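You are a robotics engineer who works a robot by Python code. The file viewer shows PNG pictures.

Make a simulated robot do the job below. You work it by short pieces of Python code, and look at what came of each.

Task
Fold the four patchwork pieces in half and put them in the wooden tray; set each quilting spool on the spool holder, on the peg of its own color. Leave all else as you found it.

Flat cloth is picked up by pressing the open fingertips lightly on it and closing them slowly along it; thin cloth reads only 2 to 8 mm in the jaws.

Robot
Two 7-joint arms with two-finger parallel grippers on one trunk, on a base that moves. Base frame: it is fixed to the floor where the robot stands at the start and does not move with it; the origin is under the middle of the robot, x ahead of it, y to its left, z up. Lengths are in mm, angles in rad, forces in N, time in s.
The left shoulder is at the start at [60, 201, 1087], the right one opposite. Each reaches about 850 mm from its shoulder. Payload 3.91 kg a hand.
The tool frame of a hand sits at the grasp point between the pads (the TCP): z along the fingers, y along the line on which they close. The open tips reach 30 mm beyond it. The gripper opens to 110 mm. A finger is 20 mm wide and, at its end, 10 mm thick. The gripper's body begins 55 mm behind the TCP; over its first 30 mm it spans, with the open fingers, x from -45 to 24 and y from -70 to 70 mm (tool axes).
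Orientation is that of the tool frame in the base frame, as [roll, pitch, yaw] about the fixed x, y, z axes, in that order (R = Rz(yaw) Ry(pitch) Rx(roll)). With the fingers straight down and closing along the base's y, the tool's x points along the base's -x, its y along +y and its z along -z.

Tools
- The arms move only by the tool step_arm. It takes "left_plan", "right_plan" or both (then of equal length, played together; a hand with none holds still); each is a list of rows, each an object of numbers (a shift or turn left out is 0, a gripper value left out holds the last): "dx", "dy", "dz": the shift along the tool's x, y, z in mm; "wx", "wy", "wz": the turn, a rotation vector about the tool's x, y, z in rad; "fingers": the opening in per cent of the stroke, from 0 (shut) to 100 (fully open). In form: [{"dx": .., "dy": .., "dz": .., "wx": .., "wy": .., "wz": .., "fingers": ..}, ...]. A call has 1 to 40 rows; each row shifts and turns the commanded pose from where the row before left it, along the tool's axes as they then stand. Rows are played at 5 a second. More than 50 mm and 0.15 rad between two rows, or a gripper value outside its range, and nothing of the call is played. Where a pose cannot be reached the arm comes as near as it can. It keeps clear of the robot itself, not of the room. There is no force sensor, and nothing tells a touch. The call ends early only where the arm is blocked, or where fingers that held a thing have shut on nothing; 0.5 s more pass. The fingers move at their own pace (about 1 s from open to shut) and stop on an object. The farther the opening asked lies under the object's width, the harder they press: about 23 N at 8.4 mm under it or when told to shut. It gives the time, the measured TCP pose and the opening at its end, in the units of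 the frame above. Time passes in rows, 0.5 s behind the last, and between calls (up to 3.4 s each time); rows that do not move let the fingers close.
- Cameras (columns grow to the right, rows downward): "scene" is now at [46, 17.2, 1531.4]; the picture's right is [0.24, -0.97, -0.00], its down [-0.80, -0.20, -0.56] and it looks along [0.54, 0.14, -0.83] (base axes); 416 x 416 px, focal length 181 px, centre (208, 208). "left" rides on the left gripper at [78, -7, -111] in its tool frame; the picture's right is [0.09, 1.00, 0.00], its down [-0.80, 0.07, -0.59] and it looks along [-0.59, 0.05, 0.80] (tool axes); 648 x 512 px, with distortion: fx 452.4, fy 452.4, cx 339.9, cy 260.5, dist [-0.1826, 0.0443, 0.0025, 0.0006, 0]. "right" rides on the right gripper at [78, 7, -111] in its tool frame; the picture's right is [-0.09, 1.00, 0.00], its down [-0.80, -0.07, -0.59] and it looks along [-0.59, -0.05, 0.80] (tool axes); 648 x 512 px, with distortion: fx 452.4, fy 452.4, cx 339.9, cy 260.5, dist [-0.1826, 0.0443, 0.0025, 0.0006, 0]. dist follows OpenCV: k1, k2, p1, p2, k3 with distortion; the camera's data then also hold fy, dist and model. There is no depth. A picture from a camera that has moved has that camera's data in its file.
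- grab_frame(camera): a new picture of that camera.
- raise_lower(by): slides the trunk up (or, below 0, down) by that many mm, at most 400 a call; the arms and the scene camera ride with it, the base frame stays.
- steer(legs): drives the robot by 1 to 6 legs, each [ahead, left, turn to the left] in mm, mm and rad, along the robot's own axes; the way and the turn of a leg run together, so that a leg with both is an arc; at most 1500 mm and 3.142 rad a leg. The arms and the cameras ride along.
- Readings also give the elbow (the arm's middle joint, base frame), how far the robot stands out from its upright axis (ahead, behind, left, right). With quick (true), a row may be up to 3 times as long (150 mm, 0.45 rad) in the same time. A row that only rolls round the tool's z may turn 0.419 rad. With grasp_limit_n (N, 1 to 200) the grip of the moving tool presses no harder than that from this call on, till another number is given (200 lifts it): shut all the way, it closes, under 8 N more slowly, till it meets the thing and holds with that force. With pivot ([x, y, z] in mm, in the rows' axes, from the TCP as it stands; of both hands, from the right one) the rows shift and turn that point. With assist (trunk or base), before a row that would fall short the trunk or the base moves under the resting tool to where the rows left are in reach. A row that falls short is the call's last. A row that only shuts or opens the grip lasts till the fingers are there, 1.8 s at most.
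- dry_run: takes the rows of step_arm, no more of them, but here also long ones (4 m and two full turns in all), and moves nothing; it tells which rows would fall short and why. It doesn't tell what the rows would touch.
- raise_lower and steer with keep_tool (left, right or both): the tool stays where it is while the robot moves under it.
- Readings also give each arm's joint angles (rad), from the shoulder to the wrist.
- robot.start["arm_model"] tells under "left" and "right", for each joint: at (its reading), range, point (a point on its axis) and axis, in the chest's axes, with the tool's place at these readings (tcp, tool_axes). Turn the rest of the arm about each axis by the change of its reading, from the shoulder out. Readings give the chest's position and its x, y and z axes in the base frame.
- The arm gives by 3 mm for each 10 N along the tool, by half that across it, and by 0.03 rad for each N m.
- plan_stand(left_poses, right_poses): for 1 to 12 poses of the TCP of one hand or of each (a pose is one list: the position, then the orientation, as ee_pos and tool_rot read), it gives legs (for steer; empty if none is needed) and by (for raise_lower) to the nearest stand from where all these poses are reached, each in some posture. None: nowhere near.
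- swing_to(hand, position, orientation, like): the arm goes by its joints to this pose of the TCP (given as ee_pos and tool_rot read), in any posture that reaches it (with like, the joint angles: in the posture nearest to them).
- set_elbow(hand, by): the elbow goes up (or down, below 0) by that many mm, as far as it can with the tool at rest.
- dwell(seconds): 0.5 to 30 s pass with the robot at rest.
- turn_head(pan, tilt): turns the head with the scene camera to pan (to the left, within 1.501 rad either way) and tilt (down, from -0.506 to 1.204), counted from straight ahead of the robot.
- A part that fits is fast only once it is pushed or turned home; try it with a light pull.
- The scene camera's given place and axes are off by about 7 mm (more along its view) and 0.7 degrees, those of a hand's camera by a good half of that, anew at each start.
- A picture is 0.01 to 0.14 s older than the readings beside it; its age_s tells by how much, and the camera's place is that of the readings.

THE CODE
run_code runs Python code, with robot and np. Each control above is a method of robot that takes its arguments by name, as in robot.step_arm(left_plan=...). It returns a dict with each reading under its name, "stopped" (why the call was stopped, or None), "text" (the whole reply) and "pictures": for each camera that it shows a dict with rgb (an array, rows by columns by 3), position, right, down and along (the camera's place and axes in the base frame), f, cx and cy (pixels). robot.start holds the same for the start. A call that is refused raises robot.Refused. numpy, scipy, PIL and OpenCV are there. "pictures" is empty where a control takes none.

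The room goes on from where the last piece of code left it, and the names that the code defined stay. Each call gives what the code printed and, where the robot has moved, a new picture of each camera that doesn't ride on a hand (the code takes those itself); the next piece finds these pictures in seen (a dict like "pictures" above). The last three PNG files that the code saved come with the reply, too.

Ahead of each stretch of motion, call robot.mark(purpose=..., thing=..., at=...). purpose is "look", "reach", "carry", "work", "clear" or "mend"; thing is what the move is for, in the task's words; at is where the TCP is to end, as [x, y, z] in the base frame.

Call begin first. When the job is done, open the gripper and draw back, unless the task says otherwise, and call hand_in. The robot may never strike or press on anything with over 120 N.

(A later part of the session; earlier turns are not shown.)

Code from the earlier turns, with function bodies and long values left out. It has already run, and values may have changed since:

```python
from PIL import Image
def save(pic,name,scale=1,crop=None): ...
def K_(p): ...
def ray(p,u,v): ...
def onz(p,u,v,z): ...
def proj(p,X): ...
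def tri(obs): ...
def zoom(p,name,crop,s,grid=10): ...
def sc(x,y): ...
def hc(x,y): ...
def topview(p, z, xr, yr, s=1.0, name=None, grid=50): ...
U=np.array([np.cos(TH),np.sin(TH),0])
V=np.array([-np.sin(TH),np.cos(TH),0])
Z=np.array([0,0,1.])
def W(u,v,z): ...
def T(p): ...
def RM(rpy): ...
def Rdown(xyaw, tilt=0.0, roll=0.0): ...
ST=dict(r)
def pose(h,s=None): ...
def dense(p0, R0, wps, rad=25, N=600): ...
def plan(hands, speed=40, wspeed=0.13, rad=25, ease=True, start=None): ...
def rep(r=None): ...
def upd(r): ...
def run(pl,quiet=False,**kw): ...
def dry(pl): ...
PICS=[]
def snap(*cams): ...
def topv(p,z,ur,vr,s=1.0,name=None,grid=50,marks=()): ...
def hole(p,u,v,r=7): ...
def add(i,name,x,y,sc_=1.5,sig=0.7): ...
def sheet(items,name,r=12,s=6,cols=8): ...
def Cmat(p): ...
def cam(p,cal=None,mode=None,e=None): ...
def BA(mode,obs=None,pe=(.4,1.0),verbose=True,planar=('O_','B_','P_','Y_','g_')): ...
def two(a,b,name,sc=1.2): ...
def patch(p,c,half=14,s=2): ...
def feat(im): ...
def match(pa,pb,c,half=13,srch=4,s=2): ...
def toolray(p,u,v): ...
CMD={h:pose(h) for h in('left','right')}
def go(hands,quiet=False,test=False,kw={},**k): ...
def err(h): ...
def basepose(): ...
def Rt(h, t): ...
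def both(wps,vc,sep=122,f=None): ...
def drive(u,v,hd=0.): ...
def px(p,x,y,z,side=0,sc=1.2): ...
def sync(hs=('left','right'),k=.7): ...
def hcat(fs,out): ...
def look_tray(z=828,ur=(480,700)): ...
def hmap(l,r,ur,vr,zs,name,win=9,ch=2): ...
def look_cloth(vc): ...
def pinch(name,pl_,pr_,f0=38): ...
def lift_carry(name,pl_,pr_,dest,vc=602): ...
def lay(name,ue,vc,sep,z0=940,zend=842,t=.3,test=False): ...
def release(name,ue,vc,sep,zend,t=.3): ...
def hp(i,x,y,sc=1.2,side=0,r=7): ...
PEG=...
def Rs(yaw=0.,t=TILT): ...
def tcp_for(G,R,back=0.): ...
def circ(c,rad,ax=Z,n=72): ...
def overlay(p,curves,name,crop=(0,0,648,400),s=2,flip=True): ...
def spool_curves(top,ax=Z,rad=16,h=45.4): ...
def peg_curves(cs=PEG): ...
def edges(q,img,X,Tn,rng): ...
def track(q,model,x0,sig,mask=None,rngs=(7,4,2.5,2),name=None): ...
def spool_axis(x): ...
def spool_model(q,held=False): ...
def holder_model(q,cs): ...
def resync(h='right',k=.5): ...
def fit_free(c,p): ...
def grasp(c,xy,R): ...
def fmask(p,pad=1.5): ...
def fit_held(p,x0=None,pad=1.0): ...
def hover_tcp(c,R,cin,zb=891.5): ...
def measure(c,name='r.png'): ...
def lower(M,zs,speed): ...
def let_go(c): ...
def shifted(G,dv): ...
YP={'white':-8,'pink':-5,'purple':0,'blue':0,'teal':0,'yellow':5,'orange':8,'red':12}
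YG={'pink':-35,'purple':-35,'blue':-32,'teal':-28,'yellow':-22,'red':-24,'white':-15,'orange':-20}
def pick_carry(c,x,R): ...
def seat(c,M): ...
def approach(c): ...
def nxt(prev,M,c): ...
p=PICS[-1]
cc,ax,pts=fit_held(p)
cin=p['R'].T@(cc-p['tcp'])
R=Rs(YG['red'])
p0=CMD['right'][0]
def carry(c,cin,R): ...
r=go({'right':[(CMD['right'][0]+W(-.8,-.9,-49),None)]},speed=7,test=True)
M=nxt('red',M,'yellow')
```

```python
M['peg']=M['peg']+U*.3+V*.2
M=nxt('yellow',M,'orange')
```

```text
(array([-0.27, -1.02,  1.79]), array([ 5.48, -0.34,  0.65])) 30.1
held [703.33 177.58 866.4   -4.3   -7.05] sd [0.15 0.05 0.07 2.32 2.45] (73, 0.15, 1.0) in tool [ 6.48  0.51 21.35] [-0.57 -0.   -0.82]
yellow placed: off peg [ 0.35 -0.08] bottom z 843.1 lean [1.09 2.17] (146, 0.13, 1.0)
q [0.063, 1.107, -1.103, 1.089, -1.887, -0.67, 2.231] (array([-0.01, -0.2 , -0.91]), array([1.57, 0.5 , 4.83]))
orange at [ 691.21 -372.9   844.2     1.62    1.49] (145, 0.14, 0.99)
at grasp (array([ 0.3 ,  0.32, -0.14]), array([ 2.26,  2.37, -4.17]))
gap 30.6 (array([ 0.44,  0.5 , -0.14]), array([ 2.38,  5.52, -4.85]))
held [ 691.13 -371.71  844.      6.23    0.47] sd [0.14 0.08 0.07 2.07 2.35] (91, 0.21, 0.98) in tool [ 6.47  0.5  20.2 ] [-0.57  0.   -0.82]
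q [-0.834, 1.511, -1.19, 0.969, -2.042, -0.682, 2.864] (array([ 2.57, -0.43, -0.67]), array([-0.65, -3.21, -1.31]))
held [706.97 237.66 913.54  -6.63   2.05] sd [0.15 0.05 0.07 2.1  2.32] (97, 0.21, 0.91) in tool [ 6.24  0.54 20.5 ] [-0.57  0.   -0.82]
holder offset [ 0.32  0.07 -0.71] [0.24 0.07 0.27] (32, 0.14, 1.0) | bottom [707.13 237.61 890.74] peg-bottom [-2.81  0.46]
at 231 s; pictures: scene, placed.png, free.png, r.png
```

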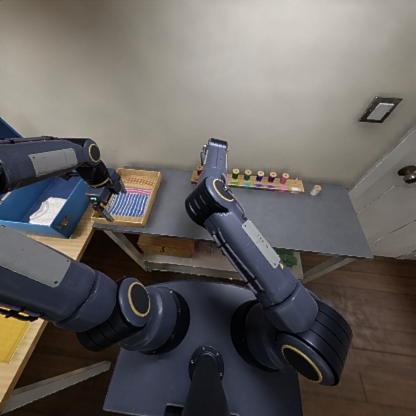

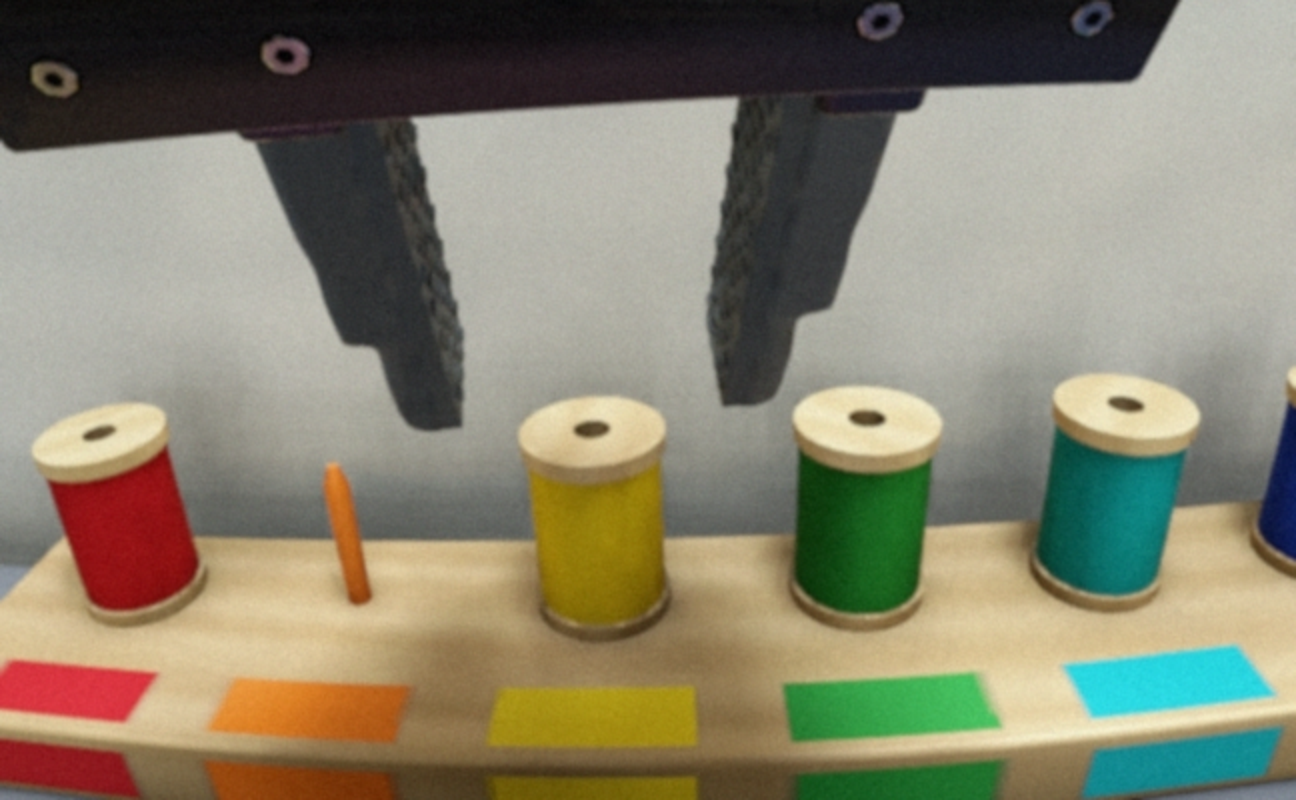

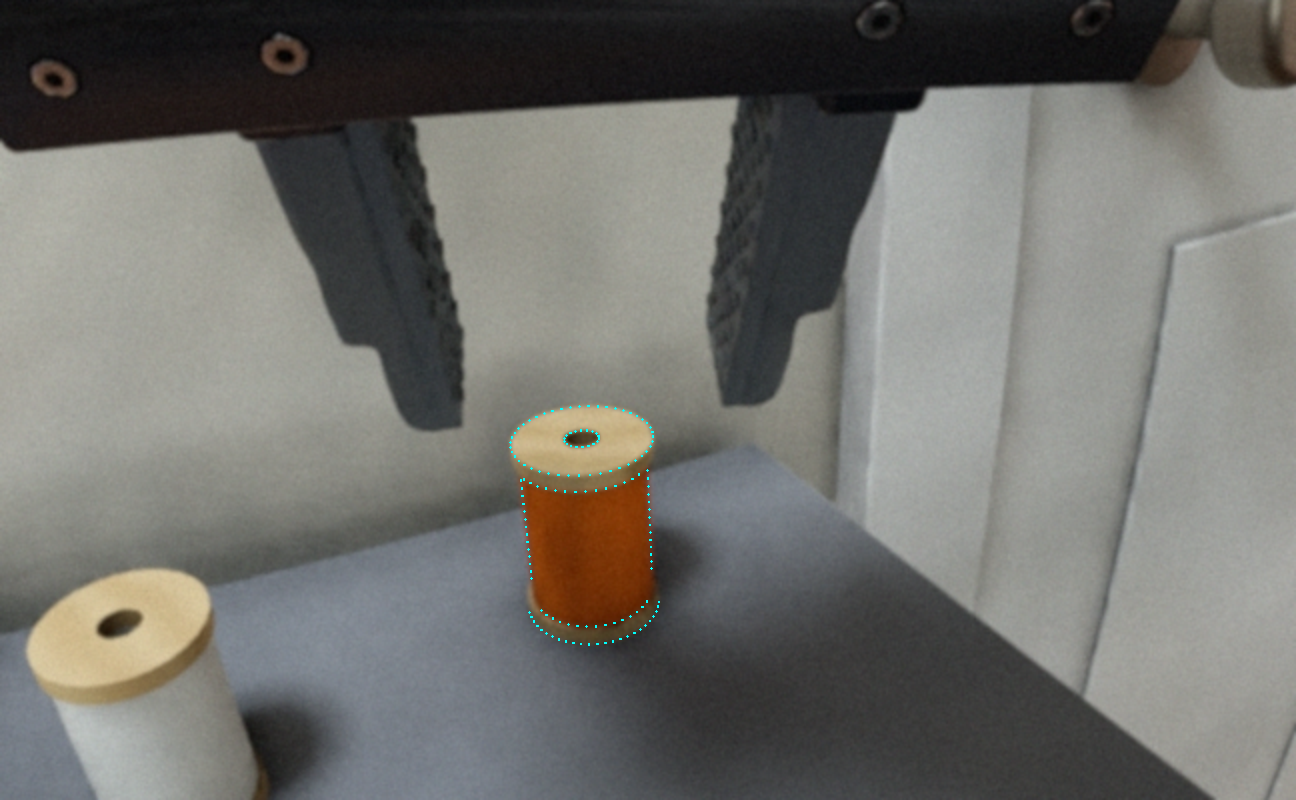

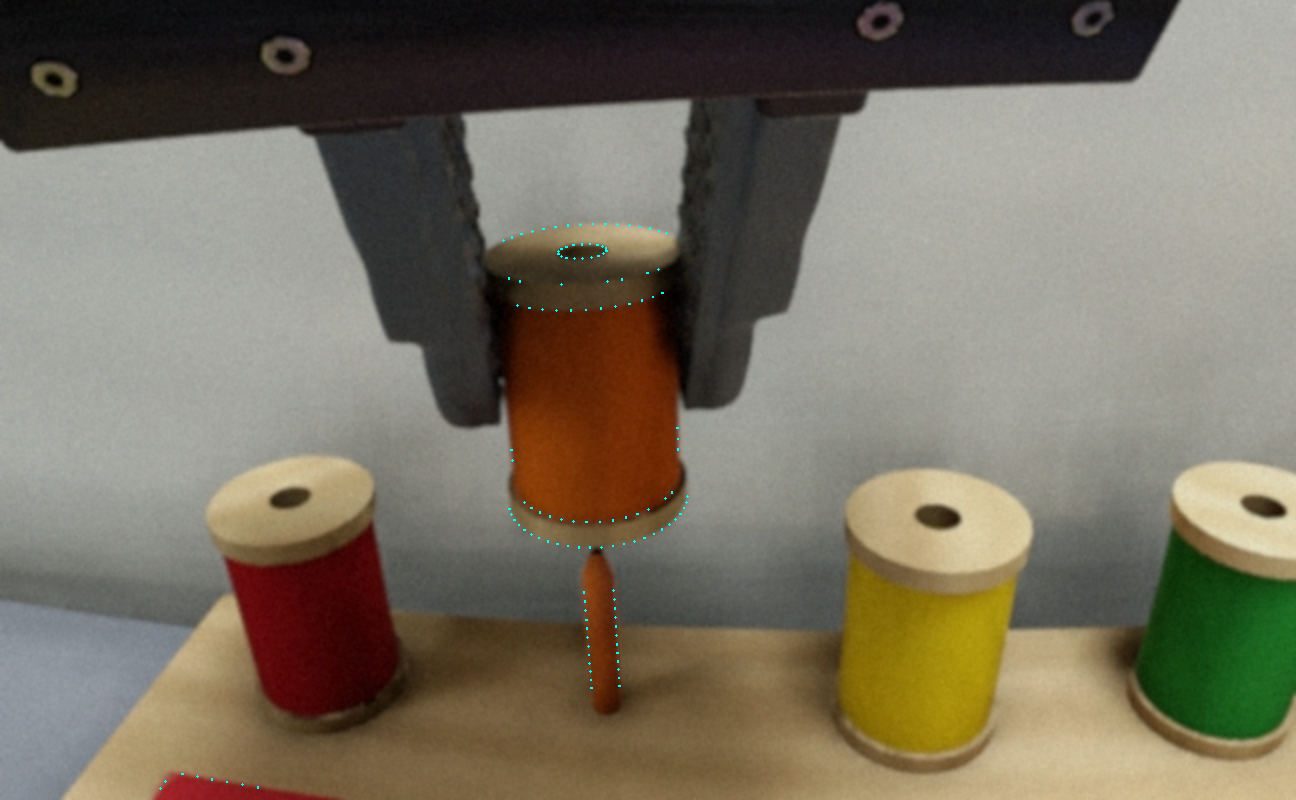

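```python
M['peg']=M['peg']+U*.42+V*.2
M=nxt('orange',M,'white')
```

```text
(array([ 2.34, -0.45, -0.73]), array([ 1.1 , -2.83, -0.06])) 30.6
held [704.22 238.27 865.97  -3.4    2.49] sd [0.15 0.05 0.07 2.12 2.3 ] (85, 0.17, 1.0) in tool [ 6.33  0.48 20.41] [-0.57  0.   -0.82]
orange placed: off peg [0.66 0.13] bottom z 843.3 lean [-1.08  1.85] (146, 0.14, 1.0)
q [-0.171, 0.991, -1.042, 1.438, -1.806, -0.522, 2.012] (array([-1.7 , -0.46,  0.89]), array([2.3 , 3.52, 0.56]))
white at [ 665.52 -275.06  844.35    5.18    3.43] (140, 0.23, 0.92)
at grasp (array([ 0.55,  0.39, -0.94]), array([ 2.3 ,  3.52, -0.44]))
gap 30.1 (array([ 0.58,  0.59, -0.44]), array([-6.03,  4.73, -8.26]))
held [ 666.13 -274.17  844.13    5.57    6.88] sd [0.14 0.07 0.07 2.32 2.58] (92, 0.27, 1.0) in tool [ 5.72  0.5  20.21] [-0.57  0.   -0.82]
q [-0.267, 1.15, -1.098, 1.194, -1.937, -0.607, 2.3] (array([ 0.6 ,  0.64, -0.15]), array([-4.68, -0.35, -4.54]))
held [ 705.44 -181.45  914.08   -0.54    4.54] sd [0.14 0.07 0.07 2.2  2.79] (96, 0.27, 0.98) in tool [ 5.58  0.56 20.41] [-0.57 -0.   -0.82]
holder offset [-7.79  1.53 -0.4 ] [2.48 0.43 1.  ] (24, 0.3, 0.92) | bottom [ 705.45 -181.55  891.28] peg-bottom [-8.65  1.08]
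at 243 s; pictures: scene, placed.png, free.png, r.png
```

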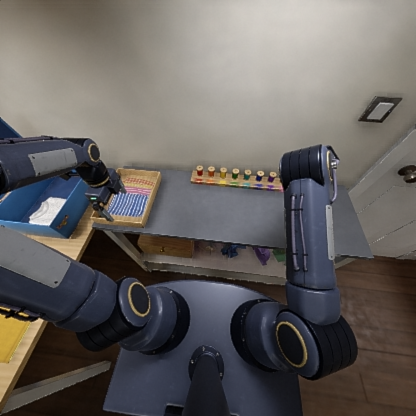

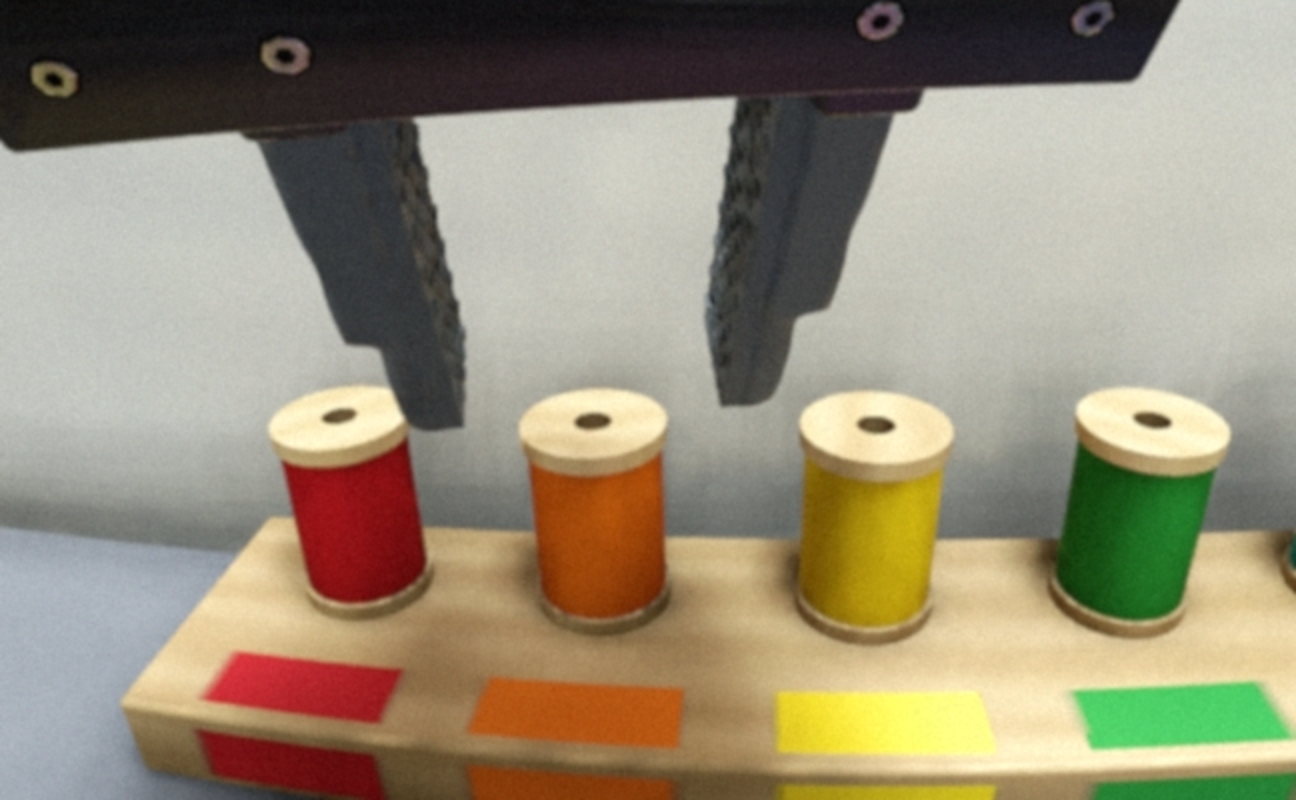

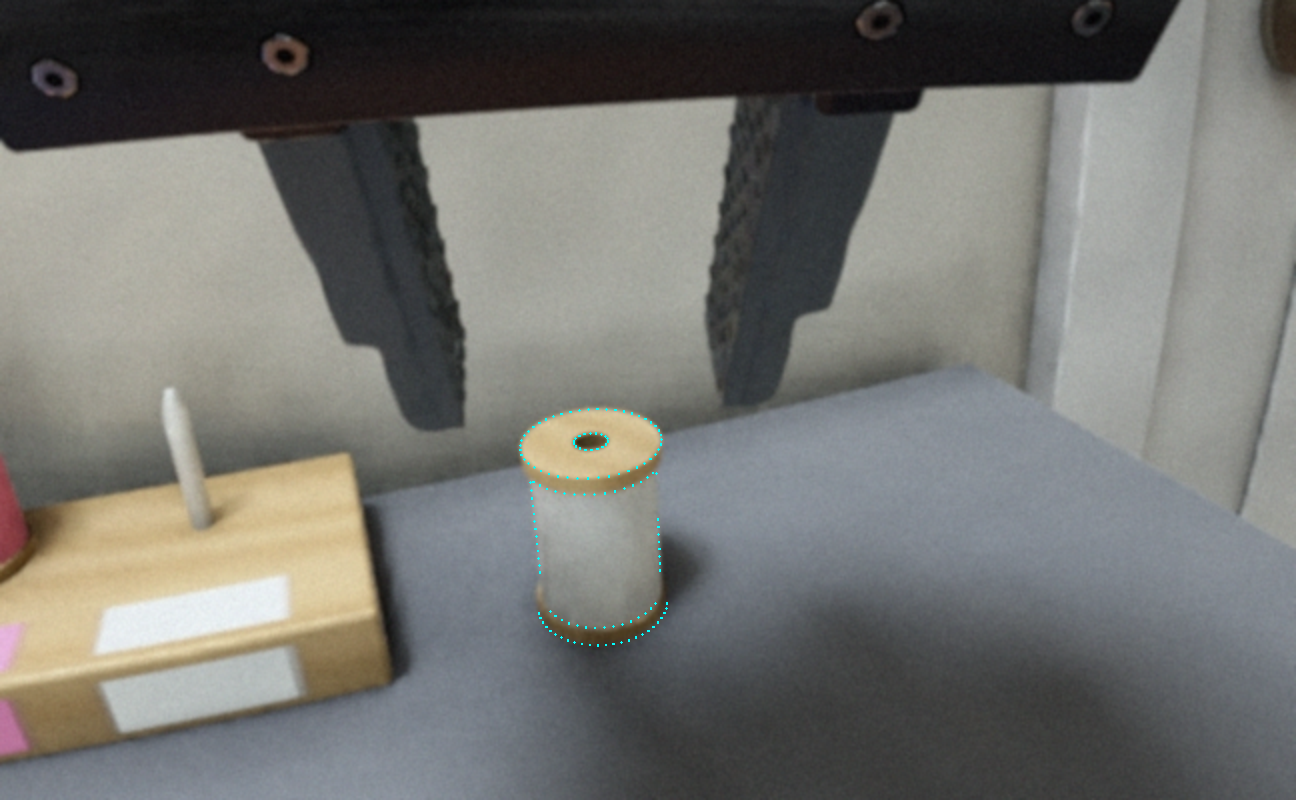

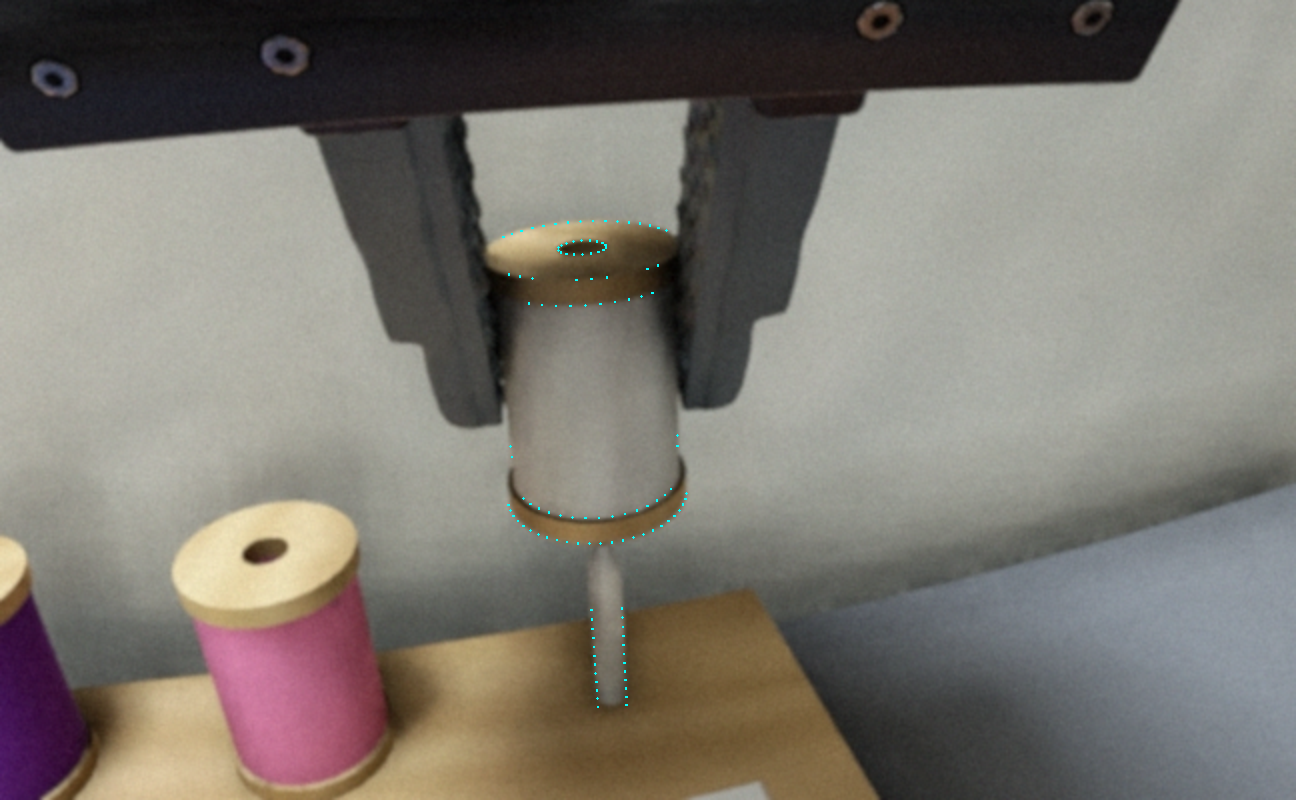

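```python
p=M['p'];q=cam(p)
print('foot front edge',T(onz(q,(1296-611)/2-.5,(800-706)/2-.5,843)))
x,sd,st,pts=track(q,holder_model(q,['white']),[0,0,0],np.array([.05,3,.05]),rngs=(5,3,2));print(x,st)
pf=[k for k in PICS if k['cam']=='right'][-3];qq=cam(pf)
x2,sd,st,pts2=track(qq,holder_model(qq,['white']),[0,0,0],np.array([3,3,3]),rngs=(5,3,2));print(T(pf['tcp']),x2,sd,st,PEG['white'])
overlay(q,[pts,circ(W(*PEG['white'],843)+W(x[0],x[1],0),2.75,n=16)],'r.png',(270,20,420,170),6)
```

```text
foot front edge [ 701.43 -181.    843.  ]
[0.   0.2  0.01] (25, 0.54, 0.8)
[ 618.92 -262.9   922.7 ] [-2.91 -0.62  1.88] [0.77 0.21 0.55] (62, 0.33, 1.0) [ 704.6 -182. ]
at 243 s; pictures: r.png
```

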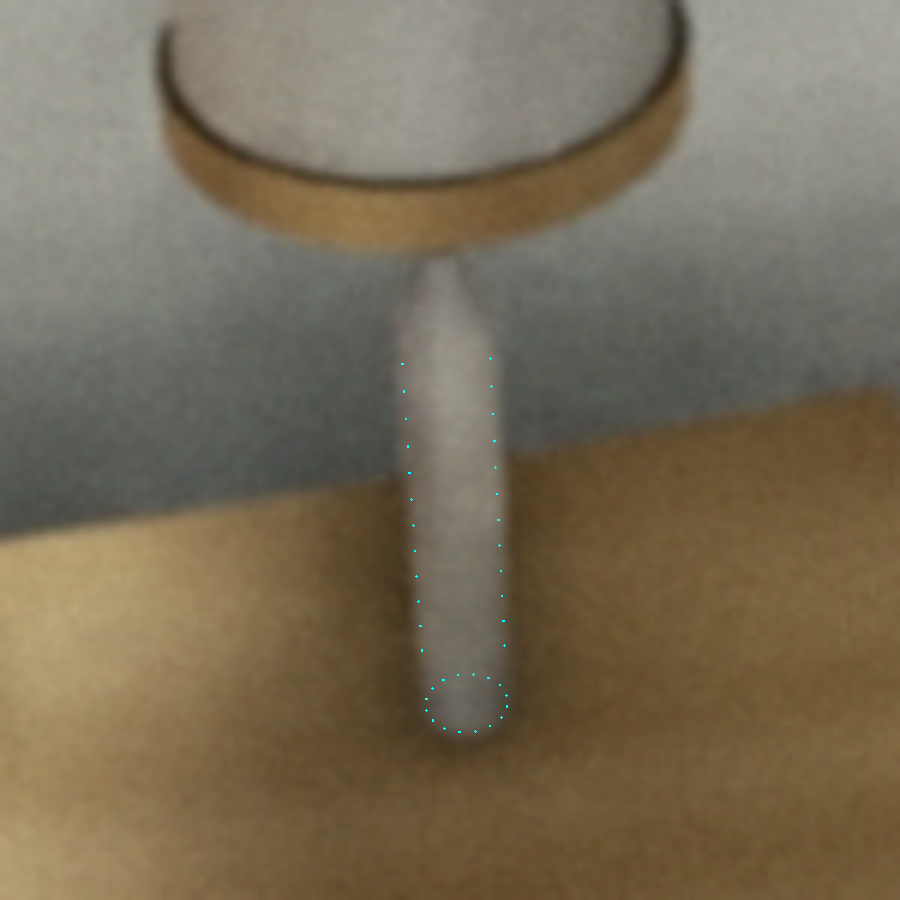

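```python
M['peg']=W(704.5,-181.7,0)
seat('white',M);sync(('right',))
Rf=Rs(10,.45);pf=W(470,-170,1010)
robot.mark(purpose="clear",thing="white quilting spool",at=pf.tolist())
go({'right':[(pf,Rf,100)]},speed=40)
s,l,r_=snap('scene','left','right')
zoom(s,'s1.png',(80,150,330,235),6,20)
a=Image.fromarray(l['rgb']);b=Image.fromarray(r_['rgb']).rotate(180);c=Image.new('RGB',(1296,512));c.paste(a,(0,0));c.paste(b,(648,0));c.resize((1555,614),Image.LANCZOS).save('lr.png')
```

```text
(array([ 0.9 ,  0.5 , -0.16]), array([-5.49, -0.23, -5.11])) 30.1
held [ 704.08 -181.68  866.19    5.25    5.92] sd [0.17 0.07 0.08 2.26 2.59] (76, 0.25, 1.0) in tool [ 6.04  0.54 19.83] [-0.58  0.   -0.82]
white placed: off peg [-0.2   0.09] bottom z 843.5 lean [5.01 1.81] (141, 0.25, 0.96)
rows 7
left uvz [ 374.29  539.94 1019.2 ] z-axis [0.0, 0.002, -1.0] xyaw 90.2 gap 109.8 q [0.485, 0.182, 0.192, 1.881, -0.438, 1.019, -1.656] elb [ 107.44  515.3  1388.  ]
right uvz [ 470.46 -170.45 1010.7 ] z-axis [0.425, 0.077, -0.902] xyaw -170.2 gap 109.8 q [-0.658, 0.574, -1.337, 1.913, -2.229, -0.702, 1.806] elb [ 204.63  -19.4  1391.  ]
t 249.4 base uv [ -0.71 170.91] head 0.7 stopped: None out [500.0, 290.0, 470.0, 420.0] chest z 1085.6
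at 249 s; pictures: scene, placed.png, s1.png, lr.png
```

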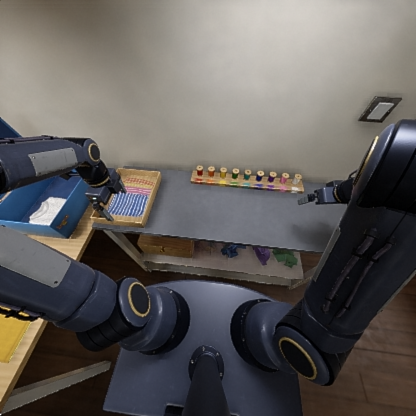

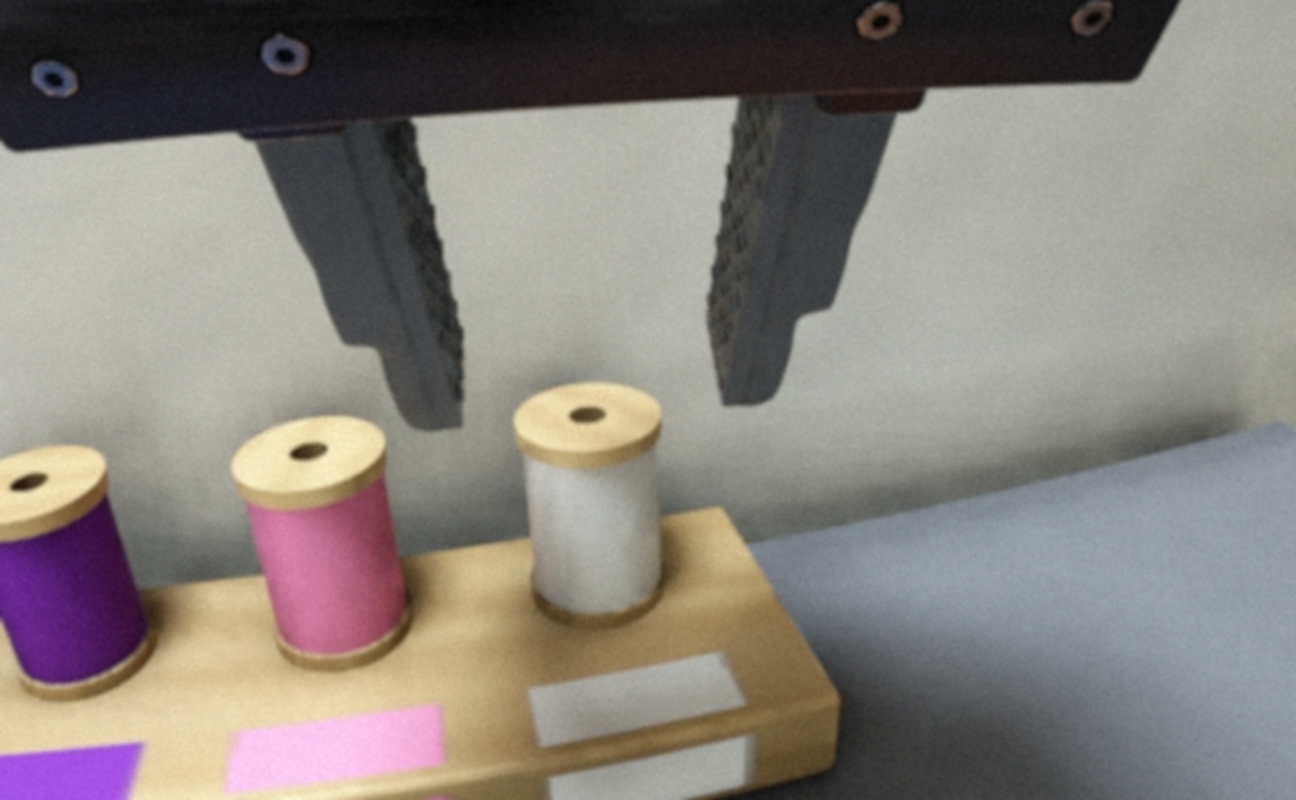

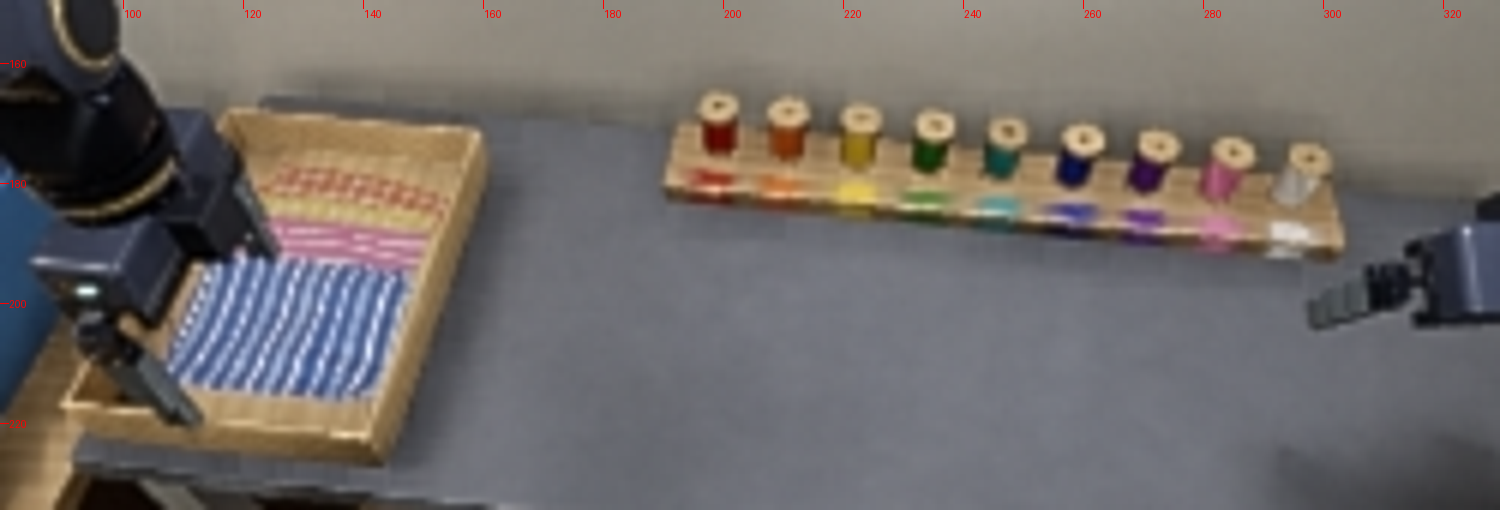

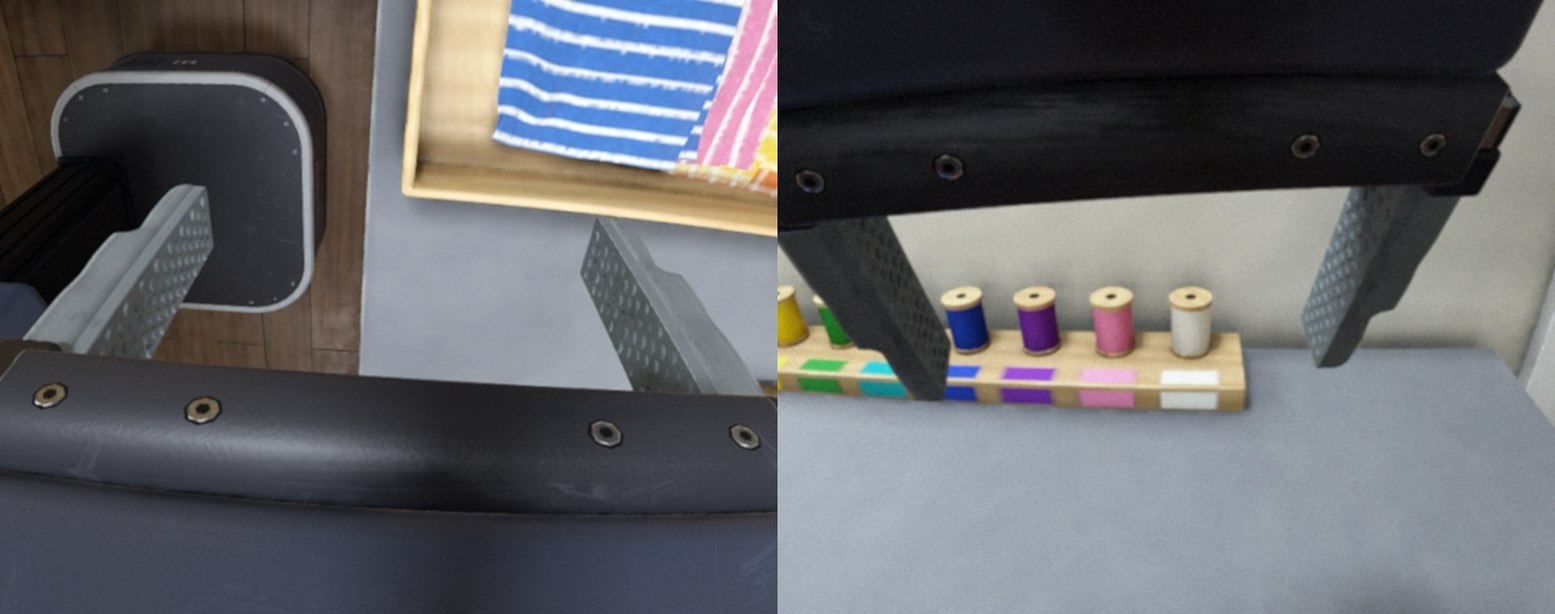

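Request:
hand_in()

```text
Handed in.
```

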